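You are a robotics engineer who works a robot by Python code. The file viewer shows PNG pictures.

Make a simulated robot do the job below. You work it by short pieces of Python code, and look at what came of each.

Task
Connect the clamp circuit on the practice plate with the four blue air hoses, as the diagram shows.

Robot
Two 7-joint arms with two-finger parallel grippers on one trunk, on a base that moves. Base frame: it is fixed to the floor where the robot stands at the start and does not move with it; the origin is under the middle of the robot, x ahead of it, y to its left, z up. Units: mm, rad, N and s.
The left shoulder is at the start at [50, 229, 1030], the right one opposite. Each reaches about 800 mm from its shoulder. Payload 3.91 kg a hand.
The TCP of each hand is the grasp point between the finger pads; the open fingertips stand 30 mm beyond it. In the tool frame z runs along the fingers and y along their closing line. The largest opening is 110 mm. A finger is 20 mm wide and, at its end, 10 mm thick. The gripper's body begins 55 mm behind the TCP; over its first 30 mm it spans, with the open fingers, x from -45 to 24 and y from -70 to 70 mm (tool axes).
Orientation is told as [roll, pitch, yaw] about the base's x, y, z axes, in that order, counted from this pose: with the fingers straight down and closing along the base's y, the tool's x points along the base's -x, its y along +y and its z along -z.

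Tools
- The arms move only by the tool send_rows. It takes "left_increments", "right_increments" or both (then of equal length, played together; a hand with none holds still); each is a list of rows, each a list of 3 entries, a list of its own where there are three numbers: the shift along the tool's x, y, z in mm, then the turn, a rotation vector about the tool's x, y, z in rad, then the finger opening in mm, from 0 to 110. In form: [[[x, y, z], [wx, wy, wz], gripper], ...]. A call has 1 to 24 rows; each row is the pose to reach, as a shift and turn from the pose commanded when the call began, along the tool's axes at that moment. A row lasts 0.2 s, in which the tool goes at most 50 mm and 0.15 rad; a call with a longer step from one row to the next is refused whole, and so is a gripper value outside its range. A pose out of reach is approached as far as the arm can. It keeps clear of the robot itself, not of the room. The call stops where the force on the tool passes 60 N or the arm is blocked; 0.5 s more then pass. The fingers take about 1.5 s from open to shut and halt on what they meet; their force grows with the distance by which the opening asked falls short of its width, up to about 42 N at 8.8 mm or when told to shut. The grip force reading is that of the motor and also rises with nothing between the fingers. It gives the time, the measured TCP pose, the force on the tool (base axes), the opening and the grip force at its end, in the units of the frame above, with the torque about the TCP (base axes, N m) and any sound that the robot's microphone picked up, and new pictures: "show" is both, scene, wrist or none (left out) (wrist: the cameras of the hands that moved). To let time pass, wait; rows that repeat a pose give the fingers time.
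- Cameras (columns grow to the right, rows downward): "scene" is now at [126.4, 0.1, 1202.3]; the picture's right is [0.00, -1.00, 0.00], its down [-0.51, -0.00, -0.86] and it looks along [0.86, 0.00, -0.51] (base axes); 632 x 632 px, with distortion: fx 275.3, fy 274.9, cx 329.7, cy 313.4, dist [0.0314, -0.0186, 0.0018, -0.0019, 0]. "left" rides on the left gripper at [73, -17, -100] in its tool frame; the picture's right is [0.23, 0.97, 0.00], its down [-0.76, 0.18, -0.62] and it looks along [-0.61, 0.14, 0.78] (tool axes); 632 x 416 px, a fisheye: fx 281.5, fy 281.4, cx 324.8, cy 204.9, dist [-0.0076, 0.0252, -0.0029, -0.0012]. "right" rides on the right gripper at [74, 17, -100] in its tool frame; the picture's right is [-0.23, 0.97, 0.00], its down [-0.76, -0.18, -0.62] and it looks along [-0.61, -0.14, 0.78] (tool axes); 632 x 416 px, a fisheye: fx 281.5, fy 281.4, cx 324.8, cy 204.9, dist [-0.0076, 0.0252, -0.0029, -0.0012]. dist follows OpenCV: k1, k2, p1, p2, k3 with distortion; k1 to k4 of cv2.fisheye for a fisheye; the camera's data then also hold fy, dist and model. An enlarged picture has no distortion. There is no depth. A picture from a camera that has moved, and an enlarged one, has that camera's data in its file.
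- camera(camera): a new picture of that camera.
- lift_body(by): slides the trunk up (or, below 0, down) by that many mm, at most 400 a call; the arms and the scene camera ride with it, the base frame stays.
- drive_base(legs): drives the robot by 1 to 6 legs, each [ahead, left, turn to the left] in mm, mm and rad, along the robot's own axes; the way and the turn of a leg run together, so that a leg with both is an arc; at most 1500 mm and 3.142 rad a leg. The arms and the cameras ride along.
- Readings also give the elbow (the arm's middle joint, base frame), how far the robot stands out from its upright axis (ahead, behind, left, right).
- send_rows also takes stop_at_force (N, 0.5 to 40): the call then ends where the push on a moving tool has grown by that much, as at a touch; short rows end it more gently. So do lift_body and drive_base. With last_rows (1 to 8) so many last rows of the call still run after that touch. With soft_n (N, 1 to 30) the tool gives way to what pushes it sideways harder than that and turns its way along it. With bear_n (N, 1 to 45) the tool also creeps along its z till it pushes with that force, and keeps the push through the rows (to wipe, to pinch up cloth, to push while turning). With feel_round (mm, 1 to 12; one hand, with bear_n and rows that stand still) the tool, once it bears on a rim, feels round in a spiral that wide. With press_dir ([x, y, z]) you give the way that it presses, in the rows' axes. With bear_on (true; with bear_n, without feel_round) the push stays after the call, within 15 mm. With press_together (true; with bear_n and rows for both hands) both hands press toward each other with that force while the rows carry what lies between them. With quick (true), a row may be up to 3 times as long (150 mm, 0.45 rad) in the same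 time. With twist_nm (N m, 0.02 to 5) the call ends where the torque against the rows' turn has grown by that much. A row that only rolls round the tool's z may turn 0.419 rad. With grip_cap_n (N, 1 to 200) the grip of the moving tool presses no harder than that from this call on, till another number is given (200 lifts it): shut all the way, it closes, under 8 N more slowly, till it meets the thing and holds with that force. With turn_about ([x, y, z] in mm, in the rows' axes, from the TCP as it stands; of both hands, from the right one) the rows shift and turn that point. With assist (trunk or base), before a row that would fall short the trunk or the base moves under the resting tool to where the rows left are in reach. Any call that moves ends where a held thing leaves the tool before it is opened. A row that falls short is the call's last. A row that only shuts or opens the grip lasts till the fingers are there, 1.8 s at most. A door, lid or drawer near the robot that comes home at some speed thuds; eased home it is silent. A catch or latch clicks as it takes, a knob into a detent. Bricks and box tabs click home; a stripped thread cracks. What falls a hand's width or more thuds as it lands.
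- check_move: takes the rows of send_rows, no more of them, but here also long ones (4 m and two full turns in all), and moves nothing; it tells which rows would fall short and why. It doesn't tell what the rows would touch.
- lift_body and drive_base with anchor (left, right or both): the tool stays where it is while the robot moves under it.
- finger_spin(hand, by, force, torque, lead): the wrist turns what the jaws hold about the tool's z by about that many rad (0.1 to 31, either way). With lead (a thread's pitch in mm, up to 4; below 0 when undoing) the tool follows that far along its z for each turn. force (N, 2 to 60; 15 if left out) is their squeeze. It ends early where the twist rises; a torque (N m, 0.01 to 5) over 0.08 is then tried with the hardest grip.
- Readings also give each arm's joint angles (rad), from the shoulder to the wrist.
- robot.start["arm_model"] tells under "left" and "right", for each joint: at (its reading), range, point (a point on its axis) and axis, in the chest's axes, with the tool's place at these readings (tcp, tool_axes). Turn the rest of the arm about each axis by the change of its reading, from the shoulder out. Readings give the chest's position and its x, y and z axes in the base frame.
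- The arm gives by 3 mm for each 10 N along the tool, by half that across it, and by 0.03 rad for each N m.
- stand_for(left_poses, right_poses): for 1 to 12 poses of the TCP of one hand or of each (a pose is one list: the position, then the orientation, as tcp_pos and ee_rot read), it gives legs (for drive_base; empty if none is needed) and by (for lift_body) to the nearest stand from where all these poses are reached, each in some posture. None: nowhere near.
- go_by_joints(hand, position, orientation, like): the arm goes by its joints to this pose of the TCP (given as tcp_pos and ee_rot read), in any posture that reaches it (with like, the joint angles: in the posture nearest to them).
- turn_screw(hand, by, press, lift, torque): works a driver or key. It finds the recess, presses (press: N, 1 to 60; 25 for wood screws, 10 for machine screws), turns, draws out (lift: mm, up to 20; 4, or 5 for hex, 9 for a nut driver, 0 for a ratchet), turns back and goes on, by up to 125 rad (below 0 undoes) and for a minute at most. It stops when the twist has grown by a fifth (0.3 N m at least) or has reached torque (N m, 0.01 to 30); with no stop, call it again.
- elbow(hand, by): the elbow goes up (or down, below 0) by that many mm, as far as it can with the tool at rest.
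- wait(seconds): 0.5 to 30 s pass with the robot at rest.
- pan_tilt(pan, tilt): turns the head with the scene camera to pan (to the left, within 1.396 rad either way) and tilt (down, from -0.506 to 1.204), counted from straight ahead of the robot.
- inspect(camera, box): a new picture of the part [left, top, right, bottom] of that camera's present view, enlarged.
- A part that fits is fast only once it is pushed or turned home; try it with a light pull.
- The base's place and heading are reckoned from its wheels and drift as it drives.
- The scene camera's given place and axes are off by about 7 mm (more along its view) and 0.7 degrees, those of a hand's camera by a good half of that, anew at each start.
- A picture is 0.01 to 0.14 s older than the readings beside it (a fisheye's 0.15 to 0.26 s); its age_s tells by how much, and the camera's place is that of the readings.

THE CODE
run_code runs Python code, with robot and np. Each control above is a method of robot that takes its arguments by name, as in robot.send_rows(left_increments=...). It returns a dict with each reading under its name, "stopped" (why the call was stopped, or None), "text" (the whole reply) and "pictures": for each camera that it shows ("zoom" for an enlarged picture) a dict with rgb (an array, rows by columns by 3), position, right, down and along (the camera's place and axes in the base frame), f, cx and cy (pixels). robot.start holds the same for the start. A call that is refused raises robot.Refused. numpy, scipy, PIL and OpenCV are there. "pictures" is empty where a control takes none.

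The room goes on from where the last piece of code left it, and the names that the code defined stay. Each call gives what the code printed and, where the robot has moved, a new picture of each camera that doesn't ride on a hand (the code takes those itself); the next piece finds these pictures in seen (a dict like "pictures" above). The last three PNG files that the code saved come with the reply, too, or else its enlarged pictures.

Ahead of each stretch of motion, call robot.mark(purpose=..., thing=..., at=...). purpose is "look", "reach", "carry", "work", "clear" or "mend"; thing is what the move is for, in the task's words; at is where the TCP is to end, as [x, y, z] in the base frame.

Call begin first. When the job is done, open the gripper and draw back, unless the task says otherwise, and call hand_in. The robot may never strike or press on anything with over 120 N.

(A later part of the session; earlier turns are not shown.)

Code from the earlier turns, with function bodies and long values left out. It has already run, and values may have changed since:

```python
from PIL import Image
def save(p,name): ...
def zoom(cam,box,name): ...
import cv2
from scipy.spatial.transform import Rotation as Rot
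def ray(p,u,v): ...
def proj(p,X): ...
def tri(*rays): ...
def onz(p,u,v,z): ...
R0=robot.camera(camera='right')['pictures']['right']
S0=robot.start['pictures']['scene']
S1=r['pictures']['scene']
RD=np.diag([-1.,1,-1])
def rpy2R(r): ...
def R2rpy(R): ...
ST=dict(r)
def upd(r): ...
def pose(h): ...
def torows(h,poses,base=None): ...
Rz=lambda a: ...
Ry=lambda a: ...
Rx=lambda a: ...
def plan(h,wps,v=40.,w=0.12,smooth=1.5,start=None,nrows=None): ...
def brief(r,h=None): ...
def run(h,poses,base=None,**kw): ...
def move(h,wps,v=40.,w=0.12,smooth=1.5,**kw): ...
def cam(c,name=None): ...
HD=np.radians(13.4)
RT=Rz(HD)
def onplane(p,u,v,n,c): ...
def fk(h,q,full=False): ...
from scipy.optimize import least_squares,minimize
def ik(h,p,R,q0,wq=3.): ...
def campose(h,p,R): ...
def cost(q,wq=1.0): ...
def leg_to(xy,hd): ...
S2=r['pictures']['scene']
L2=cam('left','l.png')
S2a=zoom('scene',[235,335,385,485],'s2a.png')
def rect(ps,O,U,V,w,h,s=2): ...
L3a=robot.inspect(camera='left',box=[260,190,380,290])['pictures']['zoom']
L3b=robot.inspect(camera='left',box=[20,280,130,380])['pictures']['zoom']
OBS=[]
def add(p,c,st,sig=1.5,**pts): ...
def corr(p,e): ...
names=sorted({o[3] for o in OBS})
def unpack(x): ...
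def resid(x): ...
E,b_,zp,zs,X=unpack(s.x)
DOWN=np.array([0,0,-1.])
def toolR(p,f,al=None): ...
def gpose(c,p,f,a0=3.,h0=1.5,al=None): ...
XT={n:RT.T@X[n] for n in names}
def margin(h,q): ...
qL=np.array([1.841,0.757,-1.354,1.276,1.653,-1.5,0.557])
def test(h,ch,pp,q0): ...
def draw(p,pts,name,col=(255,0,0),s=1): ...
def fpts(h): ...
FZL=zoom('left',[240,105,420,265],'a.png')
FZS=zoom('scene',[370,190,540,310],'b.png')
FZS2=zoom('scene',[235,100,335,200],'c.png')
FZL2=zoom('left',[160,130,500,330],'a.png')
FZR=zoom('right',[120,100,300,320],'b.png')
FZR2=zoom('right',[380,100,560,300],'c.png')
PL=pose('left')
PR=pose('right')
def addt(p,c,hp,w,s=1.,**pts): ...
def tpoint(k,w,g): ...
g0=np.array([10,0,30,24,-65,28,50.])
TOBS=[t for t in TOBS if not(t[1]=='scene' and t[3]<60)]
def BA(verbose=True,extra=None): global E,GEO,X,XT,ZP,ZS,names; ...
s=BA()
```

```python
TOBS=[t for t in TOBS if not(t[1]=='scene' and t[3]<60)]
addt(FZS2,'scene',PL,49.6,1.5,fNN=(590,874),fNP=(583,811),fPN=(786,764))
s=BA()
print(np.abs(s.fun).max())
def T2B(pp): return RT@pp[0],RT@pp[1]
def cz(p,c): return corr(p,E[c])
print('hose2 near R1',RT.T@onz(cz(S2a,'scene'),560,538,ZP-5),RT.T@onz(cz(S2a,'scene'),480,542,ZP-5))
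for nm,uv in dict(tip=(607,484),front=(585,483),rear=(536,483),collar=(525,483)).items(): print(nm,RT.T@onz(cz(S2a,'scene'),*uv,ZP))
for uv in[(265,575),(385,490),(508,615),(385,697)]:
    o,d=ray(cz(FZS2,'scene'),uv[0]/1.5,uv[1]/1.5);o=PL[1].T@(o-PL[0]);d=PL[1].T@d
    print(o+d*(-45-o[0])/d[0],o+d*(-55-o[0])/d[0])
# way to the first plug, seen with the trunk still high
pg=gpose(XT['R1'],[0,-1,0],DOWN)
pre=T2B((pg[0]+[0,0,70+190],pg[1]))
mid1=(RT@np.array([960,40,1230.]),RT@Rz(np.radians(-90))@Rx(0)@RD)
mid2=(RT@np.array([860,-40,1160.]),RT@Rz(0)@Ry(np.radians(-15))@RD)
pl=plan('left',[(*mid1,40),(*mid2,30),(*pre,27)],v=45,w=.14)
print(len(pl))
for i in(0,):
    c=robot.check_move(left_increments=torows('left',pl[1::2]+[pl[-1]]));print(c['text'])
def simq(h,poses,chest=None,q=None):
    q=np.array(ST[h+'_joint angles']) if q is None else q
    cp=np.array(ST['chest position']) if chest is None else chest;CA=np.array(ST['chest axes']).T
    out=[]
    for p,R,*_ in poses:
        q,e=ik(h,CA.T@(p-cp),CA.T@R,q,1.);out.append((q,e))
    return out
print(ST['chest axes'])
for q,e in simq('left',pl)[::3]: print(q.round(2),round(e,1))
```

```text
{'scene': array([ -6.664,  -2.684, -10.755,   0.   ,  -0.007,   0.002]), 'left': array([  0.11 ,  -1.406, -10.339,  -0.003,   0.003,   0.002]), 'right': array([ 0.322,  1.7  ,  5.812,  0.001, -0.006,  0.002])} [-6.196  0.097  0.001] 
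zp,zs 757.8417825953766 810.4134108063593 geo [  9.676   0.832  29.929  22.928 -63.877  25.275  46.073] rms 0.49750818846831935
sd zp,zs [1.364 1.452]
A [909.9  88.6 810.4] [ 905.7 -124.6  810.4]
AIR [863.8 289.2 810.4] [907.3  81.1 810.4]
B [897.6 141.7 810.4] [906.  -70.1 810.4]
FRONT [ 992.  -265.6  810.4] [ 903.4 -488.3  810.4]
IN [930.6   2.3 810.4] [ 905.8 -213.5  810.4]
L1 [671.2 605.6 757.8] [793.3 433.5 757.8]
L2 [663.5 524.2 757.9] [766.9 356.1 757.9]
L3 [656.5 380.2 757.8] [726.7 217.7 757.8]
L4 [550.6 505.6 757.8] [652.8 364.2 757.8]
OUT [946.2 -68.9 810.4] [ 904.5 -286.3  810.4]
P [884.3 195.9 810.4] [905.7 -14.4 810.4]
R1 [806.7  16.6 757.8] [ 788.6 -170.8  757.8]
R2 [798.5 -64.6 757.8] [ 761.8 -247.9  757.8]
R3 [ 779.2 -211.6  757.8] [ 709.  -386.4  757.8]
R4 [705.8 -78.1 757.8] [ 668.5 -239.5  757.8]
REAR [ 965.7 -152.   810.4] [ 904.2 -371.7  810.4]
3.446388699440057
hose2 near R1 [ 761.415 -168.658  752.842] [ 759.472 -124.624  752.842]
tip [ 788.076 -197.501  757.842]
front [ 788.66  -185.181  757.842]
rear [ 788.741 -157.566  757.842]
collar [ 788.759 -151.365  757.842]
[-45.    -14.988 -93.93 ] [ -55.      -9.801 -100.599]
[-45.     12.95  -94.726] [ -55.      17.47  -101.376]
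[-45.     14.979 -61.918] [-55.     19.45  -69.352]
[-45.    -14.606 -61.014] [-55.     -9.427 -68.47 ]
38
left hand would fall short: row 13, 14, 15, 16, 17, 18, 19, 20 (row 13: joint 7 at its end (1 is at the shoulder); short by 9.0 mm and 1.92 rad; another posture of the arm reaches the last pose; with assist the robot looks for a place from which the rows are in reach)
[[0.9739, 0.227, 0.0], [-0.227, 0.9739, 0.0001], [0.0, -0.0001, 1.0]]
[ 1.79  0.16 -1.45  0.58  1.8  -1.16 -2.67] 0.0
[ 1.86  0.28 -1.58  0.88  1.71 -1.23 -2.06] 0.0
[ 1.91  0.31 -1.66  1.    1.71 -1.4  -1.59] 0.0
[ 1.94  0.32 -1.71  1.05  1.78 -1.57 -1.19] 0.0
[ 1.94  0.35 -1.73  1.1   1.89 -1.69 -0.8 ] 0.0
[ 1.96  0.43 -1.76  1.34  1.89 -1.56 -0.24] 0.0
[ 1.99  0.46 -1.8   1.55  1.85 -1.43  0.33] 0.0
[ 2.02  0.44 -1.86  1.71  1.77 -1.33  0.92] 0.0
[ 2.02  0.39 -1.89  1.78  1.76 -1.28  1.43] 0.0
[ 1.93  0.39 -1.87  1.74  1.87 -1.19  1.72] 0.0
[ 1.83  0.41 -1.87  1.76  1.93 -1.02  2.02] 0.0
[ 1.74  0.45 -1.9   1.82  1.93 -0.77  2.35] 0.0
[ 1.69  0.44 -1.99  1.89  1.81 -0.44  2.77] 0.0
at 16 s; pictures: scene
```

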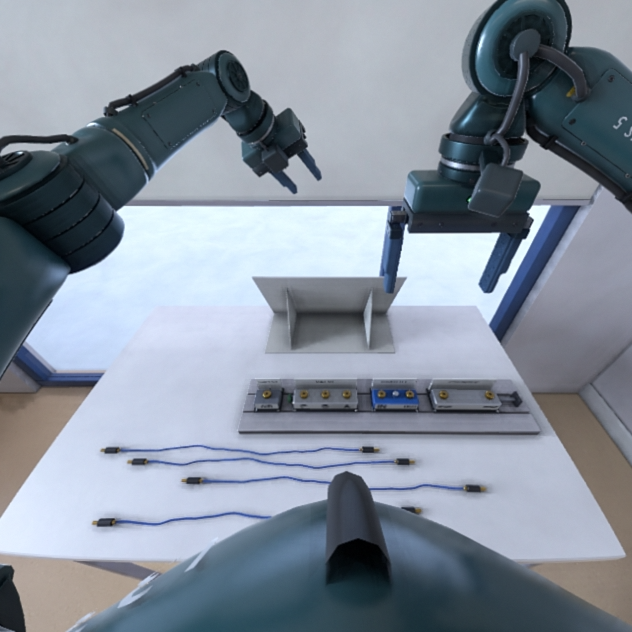

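```python
def torows(h,poses,base=None):
    p0,R0_=base if base is not None else pose(h)
    out=[];prev=np.zeros(3)
    for p,R,g in poses:
        v=Rot.from_matrix(R0_.T@R).as_rotvec();a=np.linalg.norm(v)
        if a>1e-6:
            v2=v*(a-2*np.pi)/a
            if np.linalg.norm(v2-prev)<np.linalg.norm(v-prev): v=v2
        prev=v
        out.append([(R0_.T@(p-p0)).tolist(),v.tolist(),float(g)])
    return out
for ch in [np.array([400,-330,1060.]),np.array([360,-330,1060.]),np.array([360,-330,1120.]),np.array([340,-300,1030.])]:
    print('chest',ch)
    for n in['R1','R2','R3','R4']:
        q0_=np.array([1.5,.7,-1.6,1.8,1.7,-1,2.])
        q,e,el=test('left',ch,gpose(XT[n],[0,-1,0],DOWN),q0_);print(' ',n,q.round(2),round(e,1),el.round())
    for c in[XT['L1'],XT['L2'],[730,160,758],[690,60,758]]:
        q0_=qL.copy();q0_[6]=-1
        q,e,el=test('left',ch,gpose(c,[0,1,0],DOWN),q0_);print(' ',np.round(c),q.round(2),round(e,1),el.round())
    for n in['AIR','P','IN','REAR','FRONT']:
        q,e,el=test('left',ch,gpose(XT[n]+[0,0,14],DOWN,[1,0,0]),qL);print(' ',n,q.round(2),round(e,1),el.round())
```

```text
chest [ 400. -330. 1060.]
  R1 [ 1.22  1.17 -1.64  1.94  2.05 -0.78  1.97] 0.0 [ 581.  176. 1011.]
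  R2 [ 1.25  1.03 -1.7   2.08  1.76 -0.65  2.35] 0.0 [ 617.  154. 1001.]
  R3 [ 0.87  0.61 -1.37  2.15  1.09 -0.91  2.98] 0.0 [655.  61. 892.]
  R4 [ 1.16  1.2  -1.76  2.38  1.43 -0.57  2.59] 0.0 [ 567.  181. 1005.]
  [793. 434. 758.] [ 1.4   1.36 -1.87  1.15  0.86 -1.1  -1.4 ] 0.0 [ 533.  198. 1040.]
  [767. 356. 758.] [ 1.39  1.48 -1.85  1.55  0.74 -1.31 -1.19] 0.0 [ 496.  206. 1046.]
  [730 160 758] [ 1.4   1.35 -1.91  2.12  0.75 -1.78 -0.68] 0.0 [ 533.  198. 1039.]
  [690  60 758] [ 1.4   1.13 -1.98  2.32  0.89 -1.98 -0.28] 0.0 [ 596.  171. 1026.]
  AIR [ 1.42  1.51 -1.7   2.01  0.87 -0.7   0.84] 0.0 [ 488.  207. 1052.]
  P [ 1.32  1.33 -1.6   2.16  0.65 -0.94  1.16] 0.0 [ 541.  195. 1036.]
  IN [ 1.3   0.69 -1.57  2.13  0.52 -1.46  1.51] 0.0 [692.  81. 993.]
  REAR [ 1.4   0.16 -1.67  1.8   0.59 -1.58  1.69] 0.0 [ 754.  -72. 1004.]
  FRONT [ 1.47 -0.23 -1.74  1.39  0.71 -1.5   1.73] 0.0 [ 745. -192. 1026.]
chest [ 360. -330. 1060.]
  R1 [ 1.21  1.08 -1.58  1.79  2.09 -0.86  1.93] 0.0 [ 564.  162. 1002.]
  R2 [ 1.24  0.96 -1.65  1.93  1.87 -0.71  2.25] 0.0 [594. 141. 996.]
  R3 [ 1.1   0.61 -1.55  2.02  1.27 -0.74  2.92] 0.0 [648.  59. 940.]
  R4 [ 1.22  1.14 -1.75  2.26  1.61 -0.6   2.46] 0.0 [ 547.  173. 1006.]
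  [793. 434. 758.] [ 1.41  1.21 -1.9   0.95  0.94 -1.07 -1.46] 0.0 [ 535.  182. 1033.]
  [767. 356. 758.] [ 1.43  1.35 -1.87  1.41  0.79 -1.3  -1.22] 0.0 [ 494.  197. 1042.]
  [730 160 758] [ 1.44  1.25 -1.92  1.98  0.8  -1.75 -0.72] 0.0 [ 523.  187. 1039.]
  [690  60 758] [ 1.44  1.06 -1.97  2.19  0.93 -1.94 -0.36] 0.0 [ 575.  160. 1030.]
  AIR [ 1.38  1.39 -1.63  1.87  0.93 -0.7   0.79] 0.0 [ 483.  201. 1045.]
  P [ 1.31  1.23 -1.55  2.02  0.71 -0.93  1.09] 0.0 [ 529.  184. 1029.]
  IN [ 1.32  0.66 -1.56  1.99  0.56 -1.37  1.44] 0.0 [660.  73. 997.]
  REAR [ 1.41  0.15 -1.66  1.66  0.61 -1.47  1.61] 0.0 [ 715.  -74. 1009.]
  FRONT [ 1.48 -0.24 -1.74  1.24  0.73 -1.4   1.64] 0.0 [ 704. -195. 1029.]
chest [ 360. -330. 1120.]
  R1 [ 1.08  1.01 -1.57  1.67  2.09 -0.79  1.81] 0.0 [ 570.  151. 1034.]
  R2 [ 1.12  0.9  -1.67  1.81  1.87 -0.63  2.12] 0.0 [ 596.  129. 1027.]
  R3 [ 0.97  0.58 -1.57  1.9   1.22 -0.67  2.81] 0.0 [633.  52. 968.]
  R4 [ 1.09  1.07 -1.79  2.13  1.56 -0.49  2.37] 0.0 [ 555.  162. 1040.]
  [793. 434. 758.] [ 1.25  1.09 -1.92  0.79  1.   -0.94 -1.4 ] 0.0 [ 559.  166. 1064.]
  [767. 356. 758.] [ 1.32  1.25 -1.94  1.29  0.8  -1.17 -1.11] 0.0 [ 519.  188. 1084.]
  [730 160 758] [ 1.34  1.16 -1.99  1.87  0.75 -1.63 -0.62] 0.0 [ 544.  176. 1080.]
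  [690  60 758] [ 1.32  0.99 -2.02  2.07  0.84 -1.83 -0.3 ] 0.0 [ 588.  147. 1065.]
  AIR [ 1.21  1.34 -1.61  1.8   0.74 -0.59  0.93] 0.0 [ 495.  196. 1087.]
  P [ 1.15  1.18 -1.54  1.94  0.53 -0.84  1.18] 0.0 [ 535.  178. 1064.]
  IN [ 1.19  0.64 -1.59  1.91  0.41 -1.29  1.47] 0.0 [ 652.   68. 1022.]
  REAR [ 1.29  0.14 -1.7   1.59  0.48 -1.41  1.63] 0.0 [ 707.  -79. 1030.]
  FRONT [ 1.35 -0.27 -1.8   1.16  0.63 -1.33  1.67] 0.0 [ 696. -201. 1050.]
chest [ 340. -300. 1030.]
  R1 [ 1.28  0.99 -1.56  1.77  2.06 -0.89  2.05] 0.0 [569. 177. 976.]
  R2 [ 1.31  0.86 -1.62  1.89  1.87 -0.75  2.35] 0.0 [600. 151. 973.]
  R3 [ 1.85  0.28 -2.28  1.95  1.76 -0.12  2.98] 0.1 [ 684.    1. 1101.]
  R4 [ 1.28  1.03 -1.69  2.24  1.6  -0.66  2.61] 0.0 [558. 185. 978.]
  [793. 434. 758.] [ 1.49  1.2  -1.88  1.05  0.9  -1.2  -1.44] 0.0 [ 518.  212. 1014.]
  [767. 356. 758.] [ 1.5   1.32 -1.85  1.47  0.8  -1.42 -1.22] 0.0 [ 485.  225. 1018.]
  [730 160 758] [ 1.53  1.17 -1.9   1.98  0.89 -1.84 -0.7 ] 0.0 [ 529.  207. 1017.]
  [690  60 758] [ 1.55  0.95 -1.97  2.16  1.08 -1.99 -0.32] 0.0 [ 586.  170. 1018.]
  AIR [ 1.42  1.31 -1.57  1.87  0.95 -0.82  0.81] 0.0 [ 488.  223. 1015.]
  P [ 1.38  1.12 -1.51  1.99  0.77 -1.03  1.08] 0.0 [ 539.  200. 1002.]
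  IN [ 1.41  0.55 -1.56  1.89  0.65 -1.39  1.42] 0.0 [661.  74. 987.]
  REAR [ 1.5   0.05 -1.66  1.52  0.71 -1.44  1.57] 0.0 [ 700.  -76. 1006.]
  FRONT [ 1.56 -0.37 -1.75  1.02  0.85 -1.33  1.55] 0.0 [ 672. -200. 1022.]
at 16 s; pictures: none, as the robot has not moved
```

```python
print('foot',RT.T@onz(S0,565,502,0),RT.T@onz(S1,529,285,0),RT.T@onz(S1,618,268,0))
print('table leg',RT.T@onz(S0,438,486,0))
print('wall corner',RT.T@onz(S2,578,392,0),RT.T@onz(S2,632,458,0))
print('table corners',RT.T@onz(cz(S2,'scene'),624,556,750),RT.T@onz(cz(S2,'scene'),477,306,750))
print('cart foot R0',RT.T@onz(R0,181,145,0),RT.T@onz(R0,130,181,0))
for z in(700,800,900,1000): print(z,RT.T@onz(R0,91,274,z),RT.T@onz(R0,48,303,z),RT.T@onz(R0,3,200,z))
W=zoom('right',[0,0,632,416],'a.png')
R2_=cam('right','r.png')
Image.fromarray(L2['rgb'][150:416,0:220]).resize((880,1064),Image.BICUBIC).save('b.png')
```

```text
foot [  452.005 -1064.696     0.   ] [  448.909 -1056.965     0.   ] [  434.731 -1516.171     0.   ]
table leg [ 622.569 -608.489    0.   ]
wall corner [ 1432.959 -1556.327     0.   ] [ 1059.311 -1578.93      0.   ]
table corners [ 592.08  -635.752  750.   ] [1326.639 -647.129  750.   ]
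cart foot R0 [  453.279 -1025.51      0.   ] [  442.887 -1477.906     0.   ]
700 [  498.642 -1179.236   700.   ] [  525.137 -1951.006   700.   ] [   90.85  -1272.714   700.   ]
800 [ 448.231 -938.138  800.   ] [  468.331 -1523.625   800.   ] [  138.868 -1009.053   800.   ]
900 [ 397.82  -697.041  900.   ] [  411.525 -1096.245   900.   ] [ 186.886 -745.393  900.   ]
1000 [ 347.409 -455.943 1000.   ] [ 354.719 -668.864 1000.   ] [ 234.904 -481.732 1000.   ]
at 16 s; pictures: a.png, r.png, b.png
```

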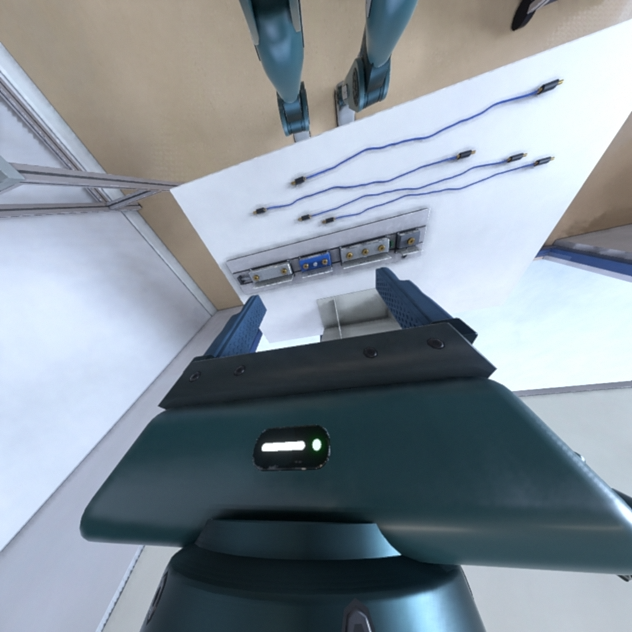

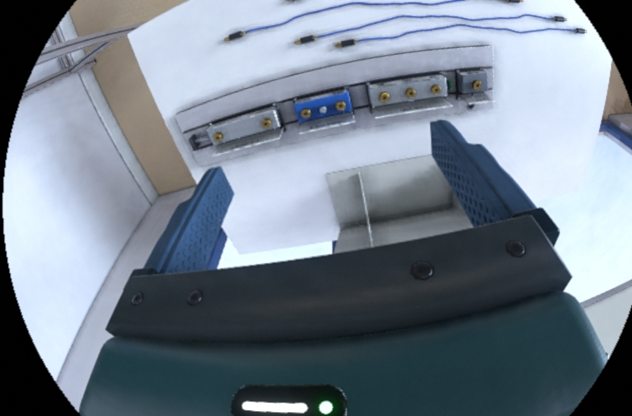

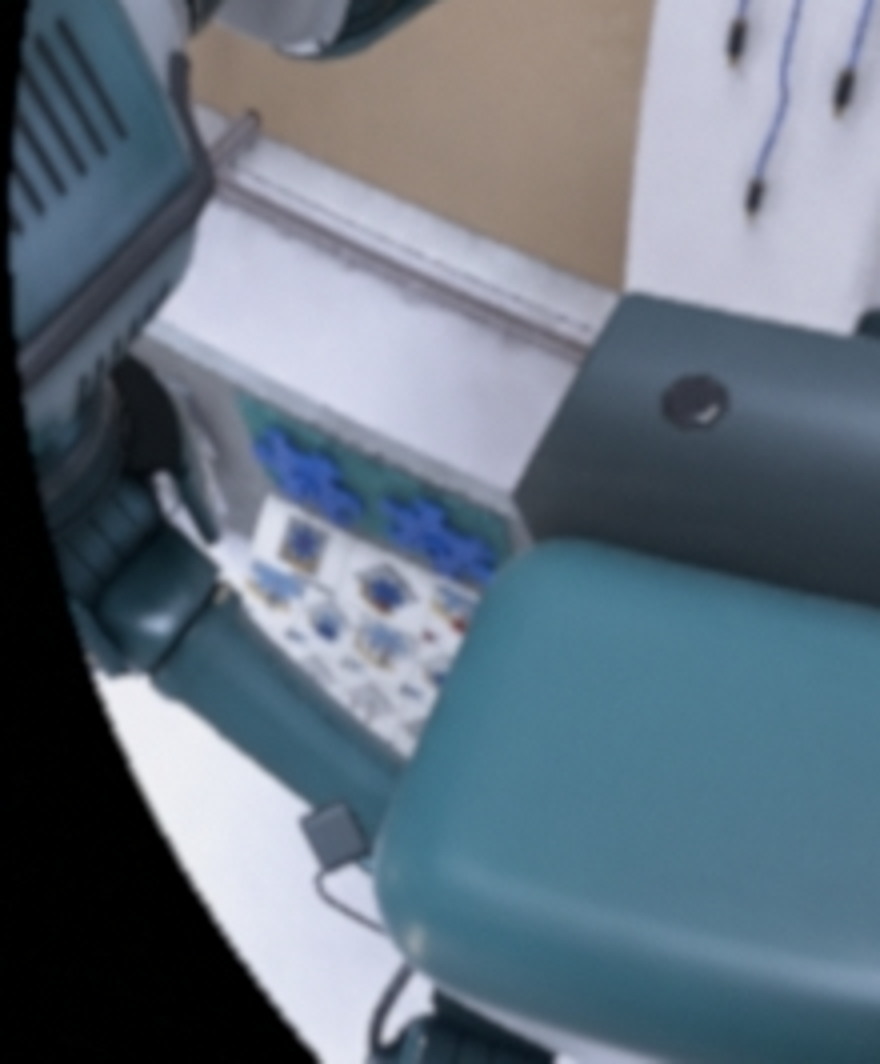

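```python
CH2=np.array([380,-350,1090.])
CHnow=RT.T@np.array(ST['chest position']);print(CHnow)
off=CHnow-CH2
pg=gpose(XT['R1'],[0,-1,0],DOWN)
pre=T2B((pg[0]+[0,0,80]+off,pg[1]))
park=(np.array([880,-690,970.]),Rx(np.radians(52))@RD)
parkB=T2B((park[0]+off,park[1]))
mid1=(RT@np.array([960,70,1220.]),RT@Rz(np.radians(-90))@RD)
mid2=(RT@np.array([860,90,1140.]),RT@Rz(0)@Ry(np.radians(-10))@Rx(np.radians(-10))@RD)
pl=plan('left',[(*mid1,40),(*mid2,30),(*pre,27)],v=45,w=.145,smooth=1.5)
prr=plan('right',[(*parkB,110)],v=25,w=.06,smooth=3)
print(len(pl),len(prr))
print(robot.check_move(left_increments=torows('left',pl[1::2]+[pl[-1]]))['text'])
print(robot.check_move(right_increments=torows('right',prr))['text'])
q=simq('right',prr)[-1];print(q,fk('right',q[0],True)[2][3]+CH2)
print(simq('left',pl)[-1])
c=campose('right',*park);print(c['position'],[proj(c,XT[n]).round().tolist() for n in['AIR','P','IN','REAR','FRONT']])
```

```text
[ 396.282  -89.782 1268.5  ]
37 19
every row is in reach
every row is in reach
(array([ 1.156,  1.06 , -0.919,  1.233, -0.951,  1.633, -2.942]), np.float64(0.0001955889456324864)) [ 586.381 -841.587 1034.352]
(array([ 1.666,  1.183, -2.   ,  1.914,  2.282, -0.82 ,  1.877]), np.float64(0.00015467819357283612))
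[ 806.    -758.335 1044.962] [[447.0, 34.0], [438.0, 38.0], [409.0, 51.0], [372.0, 69.0], [328.0, 92.0]]
at 16 s; pictures: scene
```

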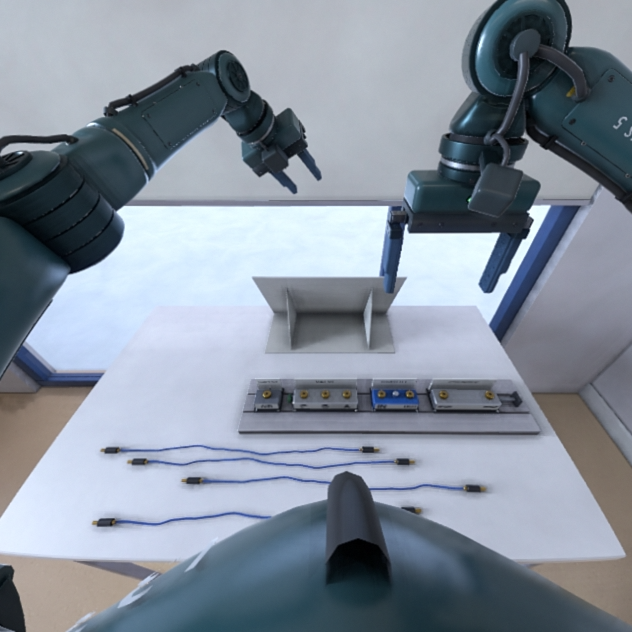

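```python
park=(np.array([880,-690,970.]),Rx(np.radians(48))@RD)
parkB=T2B((park[0]+off,park[1]))
prr=plan('right',[(*parkB,110)],v=25,w=.06,smooth=3,nrows=19)
robot.mark(purpose='reach',thing='plug of the first blue hose',at=(RT@(pg[0]+[0,0,80])).tolist())
r=upd(robot.send_rows(left_increments=torows('left',pl[:19]),right_increments=torows('right',prr)));print(r['stopped'])
if not r['stopped']:
    r=run('left',pl[19:]);brief(r)
if not r['stopped']:
    lg=leg_to((RT@CH2)[:2],HD);print(lg)
    r=upd(robot.drive_base(legs=[lg]));brief(r)
    print(RT.T@pose('left')[0])
```

```text
None
left pos [756.2, 291.8, 1038.7] rot [0.007, 0.789, 1.802] F [-0.2, -0.7, -0.6] T [-0.01, -0.02, -0.01] w 27.4 gf 0.1
   q [1.684, 1.175, -2.033, 1.902, 2.309, -0.817, 1.848] elbow [469.5, 539.3, 1280.0]
right pos [971.7, -210.2, 1148.3] rot [0.832, -0.001, 0.234] F [-0.4, -1.2, -0.4] T [-0.01, 0.0, 0.0] w 109.9 gf 0.2
   q [1.286, 1.089, -1.112, 1.262, -0.934, 1.585, -2.946] elbow [719.3, -431.6, 1233.9]
t 24.6 stopped None chest [405.2, 3.8, 1271.1] base [402.9, 3.8, 0.231]
   >> left joints allow a turn about the tool's z of: [5.061, -1.396]
[-12.437931473071833, -260.3435504900815, 0.002874119767240141]
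left pos [805.0, 29.7, 1037.2] rot [0.006, 0.786, 1.805] F [-0.6, -0.1, -0.5] T [-0.01, -0.01, 0.0] w 27.4 gf 0.1
   q [1.684, 1.173, -2.033, 1.902, 2.307, -0.817, 1.848] elbow [521.4, 276.7, 1274.6]
right pos [1021.2, -470.2, 1149.0] rot [0.831, -0.001, 0.241] F [-0.1, 0.1, 0.0] T [-0.02, 0.03, 0.0] w 109.9 gf 0.0
   q [1.286, 1.089, -1.112, 1.262, -0.934, 1.585, -2.946] elbow [770.5, -692.7, 1235.9]
t 27.6 stopped None chest [456.9, -260.2, 1271.0] base [455.7, -256.4, 0.234]
[ 789.967 -157.666 1037.2  ]
at 28 s; pictures: scene
```

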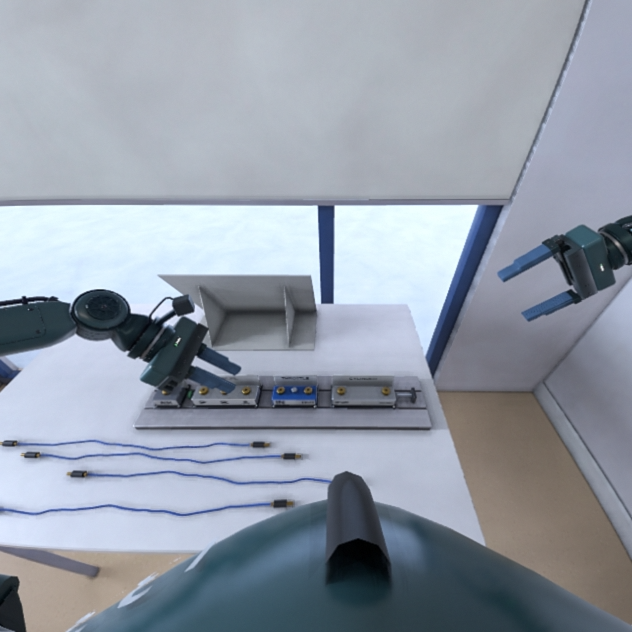

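```python
def snap(c): return robot.camera(camera=c)['pictures'][c]
def zoomat(c,full,Xs,margin=20,minsz=70):
    uv=np.array([proj(cz(full,c),x) for x in np.atleast_2d(Xs)])
    ctr=(uv.min(0)+uv.max(0))/2;s=max((uv.max(0)-uv.min(0)).max()+2*margin,minsz)
    H,W=full['rgb'].shape[:2]
    x0=np.clip(ctr[0]-s/2,0,W-s);y0=np.clip(ctr[1]-s/2,0,H-s)
    return robot.inspect(camera=c,box=[int(x0),int(y0),int(x0+s),int(y0+s)])['pictures']['zoom']
def mosaic(ims,name,cols=2):
    ims=[i['rgb'] if isinstance(i,dict) else i for i in ims]
    h=max(i.shape[0] for i in ims);w=max(i.shape[1] for i in ims);rows=-(-len(ims)//cols)
    M=np.zeros((rows*h,cols*w,3),np.uint8)
    for k,i in enumerate(ims): M[k//cols*h:k//cols*h+i.shape[0],k%cols*w:k%cols*w+i.shape[1]]=i
    Image.fromarray(M).save(name)
def survey():
    f={c:snap(c) for c in('scene','left','right')}
    out=[]
    for c,groups in dict(scene=[['AIR','A'],['IN','FRONT'],['R1','R4','R3']],left=[['R1','R2','R4'],['B','IN']],right=[['AIR','IN'],['OUT','FRONT']]).items():
        for g in groups: out.append((c,zoomat(c,f[c],[X[n] for n in g],margin=18,minsz=100)))
    return f,out
F4,SV4=survey()
robot.mark(purpose='reach',thing='plug of the first blue hose',at=(RT@(pg[0]+[0,0,80])).tolist())
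r=upd(robot.lift_body(by=-180));brief(r)
F5,SV5=survey()
mosaic([p for c,p in SV4],'a.png',4);mosaic([p for c,p in SV5],'b.png',4);mosaic([F5['left'],F5['right']],'c.png')
```

```text
left pos [805.4, 28.8, 858.9] rot [0.006, 0.786, 1.805] F [0.2, 0.3, 0.1] T [0.02, 0.03, 0.03] w 27.4 gf 0.0
   q [1.695, 1.173, -2.042, 1.906, 2.313, -0.815, 1.847] elbow [518.9, 278.2, 1095.1]
right pos [1022.3, -471.2, 970.3] rot [0.831, -0.001, 0.241] F [0.1, -0.2, 0.1] T [0.01, 0.0, 0.01] w 109.9 gf 0.0
   q [1.292, 1.089, -1.114, 1.262, -0.934, 1.588, -2.944] elbow [766.8, -693.7, 1056.2]
t 30.4 stopped None chest [455.3, -260.9, 1089.3] base [455.7, -256.7, 0.234]
at 30 s; pictures: scene, c.png
```

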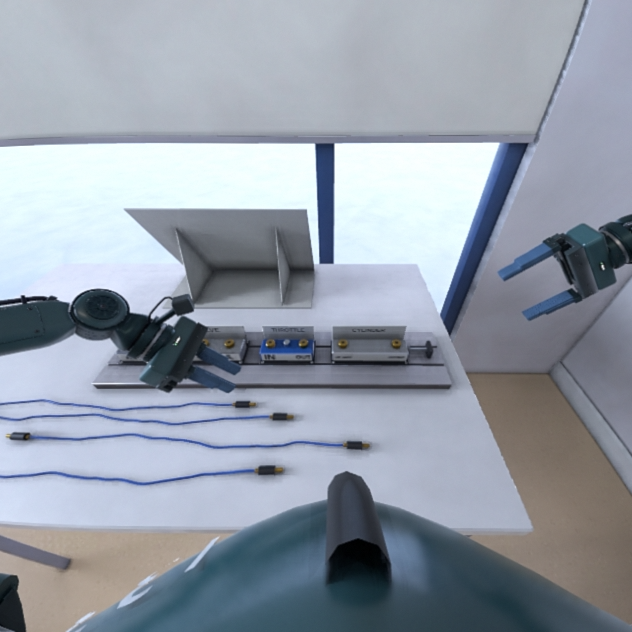

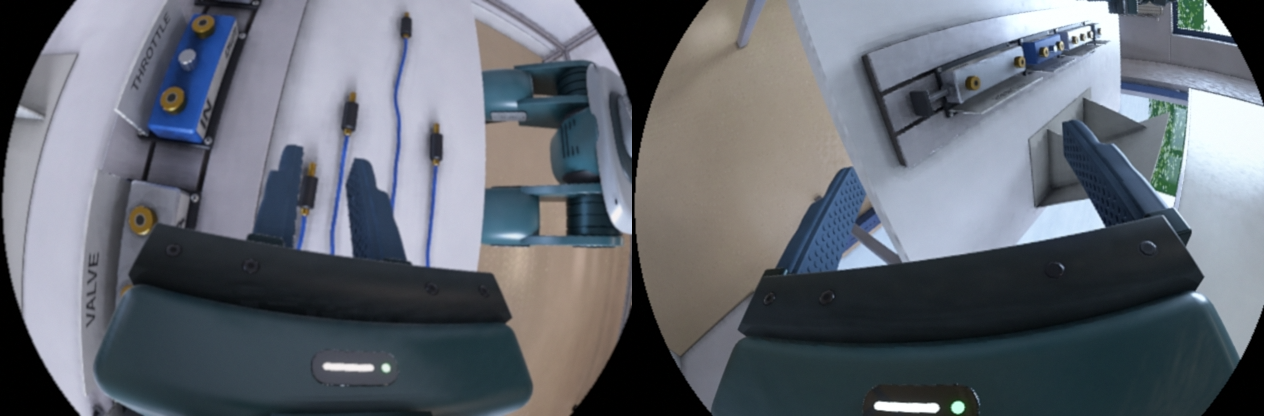

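```python
from scipy import ndimage as ndi
SOCK=['AIR','P','B','A','IN','OUT','REAR','FRONT']
def brass(im):
    h=cv2.cvtColor(im,cv2.COLOR_RGB2HSV).astype(int)
    return (h[...,0]>10)&(h[...,0]<35)&(h[...,1]>90)&(h[...,2]>40)
def detect(p,c,n):
    pc=cz(p,c);uv=proj(pc,X[n]);im=p['rgb'];H,W=im.shape[:2]
    sc=p['f']/((X[n]-pc['position'])@pc['along'])
    if sc<0 or not(8<uv[0]<W-8 and 8<uv[1]<H-8): return None
    if n in SOCK:
        m=ndi.binary_closing(brass(im),iterations=1);holes=ndi.binary_fill_holes(m)&~m
        lab,k=ndi.label(holes);amin=(1.5*sc)**2
    else:
        h=cv2.cvtColor(im,cv2.COLOR_RGB2HSV).astype(int)
        m=(h[...,2]<125)&(h[...,1]<95)&~brass(im)
        m=ndi.binary_opening(m,iterations=max(1,int(2.5*sc)));lab,k=ndi.label(m);amin=(12*sc)**2
    best=None
    for i in range(1,k+1):
        yy,xx=np.nonzero(lab==i)
        if len(xx)<amin or len(xx)>(32*sc)**2: continue
        d=np.hypot(xx.mean()-uv[0],yy.mean()-uv[1])/sc
        if d<14 and(best is None or d<best[0]): best=(d,np.array([xx.mean(),yy.mean()]))
    return None if best is None else (best[1],sc,uv)
def detall(SV,nm):
    out=[];crops=[]
    for c,p in SV:
        for n in nm:
            d=detect(p,c,n)
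            if d is None: continue
            uv,sc,pr=d;out.append((p,c,n,uv))
            k=120/(50*sc);M=np.array([[k,0,60-k*uv[0]],[0,k,60-k*uv[1]]]);cr=cv2.warpAffine(p['rgb'],M,(120,120),flags=cv2.INTER_CUBIC)
            cv2.drawMarker(cr,(60,60),(255,0,0),cv2.MARKER_CROSS,7,1);q=(M@np.r_[pr,1]).astype(int);cv2.drawMarker(cr,(int(q[0]),int(q[1])),(0,255,0),cv2.MARKER_CROSS,5,1)
            cv2.putText(cr,f'{len(out)-1} {c[0]} {n}',(2,12),0,.42,(255,0,0),1);crops.append(cr)
    return out,crops
DET,crops=detall(SV4+SV5,names)
mosaic(crops,'a.png',9)
```

```text
at 30 s; pictures: a.png
```

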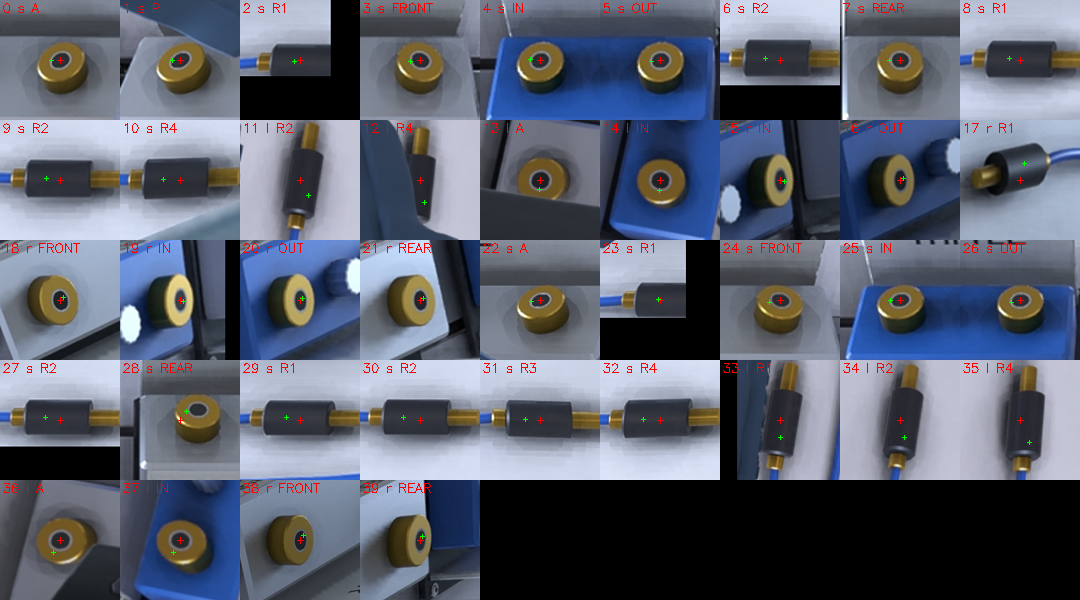

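```python
def detect(p,c,n,th=98):
    pc=cz(p,c);uv=proj(pc,X[n]);im=p['rgb'];H,W=im.shape[:2]
    sc=p['f']/((X[n]-pc['position'])@pc['along'])
    if sc<0 or not(8<uv[0]<W-8 and 8<uv[1]<H-8): return None
    if n in SOCK:
        m=ndi.binary_closing(brass(im),iterations=1);holes=ndi.binary_fill_holes(m)&~m
        lab,k=ndi.label(holes);amin=(3.5*sc)**2
    else:
        h=cv2.cvtColor(cv2.GaussianBlur(im,(3,3),0),cv2.COLOR_RGB2HSV).astype(int)
        m=(h[...,2]<th)&(h[...,1]<110)&~brass(im)
        m=ndi.binary_opening(ndi.binary_fill_holes(m),iterations=max(1,int(1.5*sc)));lab,k=ndi.label(m);amin=(12*sc)**2
    best=None
    for i in range(1,k+1):
        yy,xx=np.nonzero(lab==i)
        if len(xx)<amin or len(xx)>(32*sc)**2 or xx.max()>W-8 or yy.max()>H-8 or xx.min()<8 or yy.min()<8: continue
        ctr=np.array([xx.mean(),yy.mean()])
        if n not in SOCK: ctr=np.array(cv2.minAreaRect(np.c_[xx,yy].astype(np.float32))[0])
        d=np.hypot(*(ctr-uv))/sc
        if d<14 and(best is None or d<best[0]): best=(d,ctr)
    return None if best is None else (best[1],sc,uv)
DET,crops=detall(SV4+SV5,names)
mosaic(crops,'a.png',9)
```

```text
at 30 s; pictures: a.png
```

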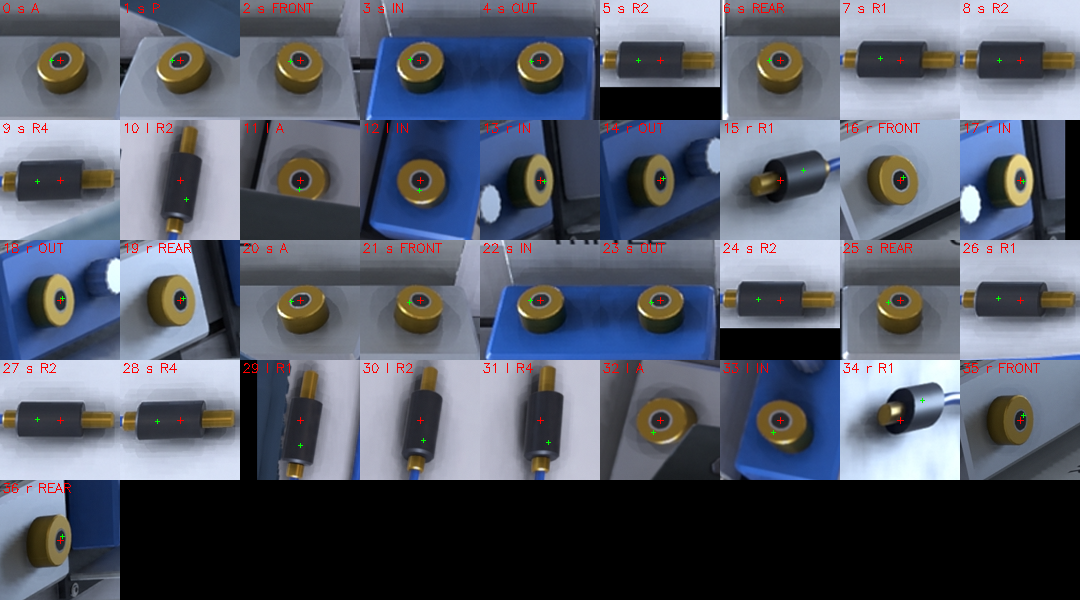

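```python
def blobs(p,amin=20):
    m=ndi.binary_opening(ndi.binary_closing(brass(p['rgb']),iterations=2));lab,k=ndi.label(m);out=[]
    for i in range(1,k+1):
        yy,xx=np.nonzero(lab==i)
        if len(xx)>=amin and xx.min()>2 and yy.min()>2 and xx.max()<m.shape[1]-3 and yy.max()<m.shape[0]-3: out.append((np.array([xx.mean(),yy.mean()]),len(xx)))
    return out
def nearblob(p,c,Y,tol=12):
    pc=cz(p,c);uv=proj(pc,Y);sc=p['f']/((Y-pc['position'])@pc['along'])
    bs=[b for b in blobs(p,(3*sc)**2) if np.linalg.norm(b[0]-uv)<tol*sc]
    return min(bs,key=lambda b:np.linalg.norm(b[0]-uv))[0] if bs else None
for p,c,n,uv in DET:
    if n in SOCK: add(p,c,4,1.,**{n:uv})
for c,p in SV4+SV5:
    if c=='right': continue
    for n in['R1','R2','R3','R4']:
        Y=X[n]+RT@np.array([0,-25,0.]);uv=nearblob(p,c,Y)
        if uv is not None: add(p,c,4,1.,**{n+'n':uv});X[n+'n']=Y;print(c,n,uv.round(1),end='; ')
def BA(verbose=True,extra=None):
    global E,X,XT,GEO,ZP,ZS,names
    names=sorted({o[3] for o in OBS})
    X0={n:X[n] for n in names}
    def unpack(x):
        E=dict(scene=x[0:6],left=x[6:12],right=x[12:18])
        return E,x[18:21],x[21],x[22],x[23:30],x[30:33],{n:x[33+3*i:36+3*i] for i,n in enumerate(names)}
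    def resid(x):
        E,b,zp,zs,g,b2,X=unpack(x);r=[]
        for p,c,st,n,uv,s in OBS:
            Y=X[n]
            if st<4: Y=Rz(b2[2])@(Y-[450,-250,0])+[450+b2[0],-250+b2[1],0]
            if st<3: Y=Rz(b[2])@(Y-[400,0,0])+[400+b[0],b[1],0]
            dist=np.linalg.norm(Y-p['position'])
            ss=np.sqrt(s**2+(p['f']*0.002)**2+(p['f']*0.5/dist)**2)*(1 if st>=4 else 1.5)
            r+=list((proj(corr(p,E[c]),Y)-uv)/ss)
        for p,c,hp,w,k,uv in TOBS:
            r+=list((proj(corr(p,E[c]),hp[0]+hp[1]@tpoint(k,w,g))-uv)/(1.5 if c!='scene' else 4))
        r+=list(E['scene']/[4,4,8,.007,.007,.007])+list(E['left']/[2.5,2.5,6,.005,.005,.005])+list(E['right']/[2.5,2.5,6,.005,.005,.005])+list(b/[8,8,.01])+list(b2/[8,8,.01])
        r+=list((g-g0)/[1,.5,.5,3,10,10,10])
        for n in names: r.append((X[n][2]-(zp if n[0] in'LR' and n[1].isdigit() else zs))/.3)
        if extra: r+=list(extra(zp,zs,X))
        return np.array(r)
    x0=np.r_[E['scene'],E['left'],E['right'],np.zeros(3),ZP,ZS,GEO,np.zeros(3),np.concatenate([X0[n] for n in names])]
    s=least_squares(resid,x0,loss='soft_l1',x_scale='jac');E,b_,ZP,ZS,GEO,b2,X=unpack(s.x)
    XT={n:RT.T@X[n] for n in names}
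    if verbose:
        print(E,b_,b2,'\nzp,zs',ZP,ZS,'geo',GEO,'rms',np.sqrt(np.mean(s.fun**2)),'max',np.abs(s.fun).max())
        C=np.linalg.inv(s.jac.T@s.jac);print('sd zp,zs',np.sqrt(np.diag(C))[21:23])
        for n in names: print(n,XT[n].round(1),end='; ')
    return s
s=BA()
ZL=zoom('left',[270,130,380,240],'a.png')
```

```text
scene R1 [ 31.8 559.5]; scene R2 [169.8 610.5]; scene R1 [142.8 175.6]; scene R2 [298.  233.4]; scene R4 [259.1 463.2]; left R2 [239.4 117.8]; left R4 [525.7 203. ]; scene R2 [156.8 607.5]; scene R1 [130.7 177.9]; scene R2 [292.3 231.9]; scene R4 [244.6 456.4]; left R1 [ 85.1 374.6]; left R2 [224.9 116.2]; left R4 [526.2 217.9]; {'scene': array([ -5.342,  -2.765, -10.111,   0.001,  -0.009,   0.   ]), 'left': array([ -0.067,  -1.073, -10.928,  -0.003,   0.004,   0.002]), 'right': array([ 0.29 ,  1.951,  5.226,  0.   , -0.006,  0.002])} [-7.213  1.473 -0.   ] [-1.02   5.12  -0.002] 
zp,zs 758.0663871351773 811.9589374671549 geo [  9.672   0.887  29.385  22.966 -64.49   25.319  46.152] rms 0.46391775841010646 max 1.821374040470114
sd zp,zs [0.895 0.686]
A [ 904.8 -129.3  811.9]; AIR [906.3  76.1 812. ]; B [905.4 -75.  812. ]; FRONT [ 904.3 -492.2  812. ]; IN [ 904.9 -218.2  811.9]; L1 [792.  428.3 758.1]; L2 [765.9 350.7 758.1]; L3 [726.3 212.1 758.1]; L4 [651.8 358.5 758.1]; OUT [ 904.7 -290.4  812. ]; P [905.3 -19.1 812. ]; R1 [ 789.7 -176.3  758.1]; R1n [ 789.  -196.1  758.1]; R2 [ 763.  -253.4  758.1]; R2n [ 763.1 -273.5  758.1]; R3 [ 710.6 -392.   758.1]; R4 [ 669.6 -245.3  758.1]; R4n [ 671.5 -265.7  758. ]; REAR [ 904.7 -376.2  812. ];
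at 30 s; pictures: a.png
```

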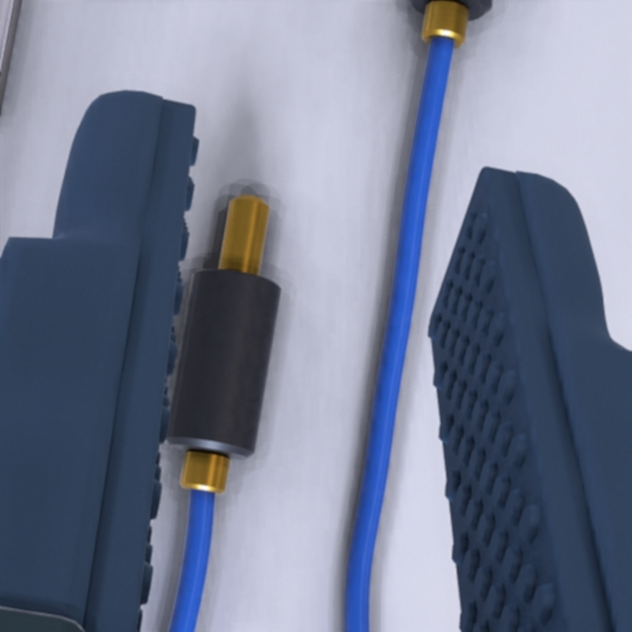

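```python
pc=cz(ZL,'left')
for nm,uv in dict(tipL=(229,200),tipR=(269,206),nipL=(219,268),nipR=(259,274),slFL=(193,273),slFR=(281,289),slRL=(167,438),slRR=(254,453),colL=(180,486),colR=(224,491),hoseL=(187,560),hoseR=(210,560),hose2=(377,440)).items(): print(nm,(RT.T@onz(pc,*uv,ZP)).round(1))
print(RT.T@pose('left')[0])
```

```text
tipL [ 792.3 -201.6  758.1]
tipR [ 786.1 -201.9  758.1]
nipL [ 792.1 -190.8  758.1]
nipR [ 785.9 -191.1  758.1]
slFL [ 795.8 -189.3  758.1]
slFR [ 782.1 -189.4  758.1]
slRL [ 795.5 -163.8  758.1]
slRR [ 782.2 -163.8  758.1]
colL [ 792.4 -157.   758.1]
colR [ 785.7 -157.4  758.1]
hoseL [ 789.5 -146.3  758.1]
hoseR [ 786.1 -146.8  758.1]
hose2 [ 763.7 -169.1  758.1]
[ 790.148 -158.634  858.9  ]
at 30 s; pictures: none, as the robot has not moved
```

```python
A0,H0=2.5,1.4
ZC=757.6
cP=np.array([789.0,-176.6,ZC]);pP=np.array([0,-1.,0])
gp=T2B(gpose(cP,pP,DOWN,A0,H0))
robot.mark(purpose='reach',thing='plug of the first blue hose',at=gp[0].tolist())
r=move('left',[(gp[0]+[0,0,14],gp[1],22),(gp[0],gp[1],22,.2)],v=25,smooth=2,stop_at_force=None) if False else move('left',[(gp[0]+[0,0,14],gp[1],22),(gp[0],gp[1],22,.2)],v=25,smooth=2)
def err(h,tp):
    p,R=pose(h);return (RT.T@(p-tp[0])).round(1),np.degrees(RT.T@Rot.from_matrix(R@tp[1].T).as_rotvec()).round(2)
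print(err('left',gp))
ZL=zoom('left',[270,110,380,220],'a.png')
ZS_=zoomat('scene',snap('scene'),[RT@cP],minsz=90);save(ZS_,'b.png')
```

```text
left pos [802.9, 29.7, 780.2] rot [0.009, 0.789, 1.807] F [0.5, 0.5, 0.0] T [0.0, -0.01, -0.02] w 22.7 gf 0.0
   q [1.47, 1.101, -2.026, 1.791, 2.339, -0.7, 1.672] elbow [541.4, 271.4, 1065.6]
t 32.3 stopped None chest [455.3, -260.9, 1089.3] base [455.7, -256.7, 0.234]
   >> left joints allow a turn about the tool's z of: [4.887, -1.571]
(array([-1.1,  0.7, -0. ]), array([-0.21,  0.36, -0.23]))
at 32 s; pictures: scene, a.png, b.png
```

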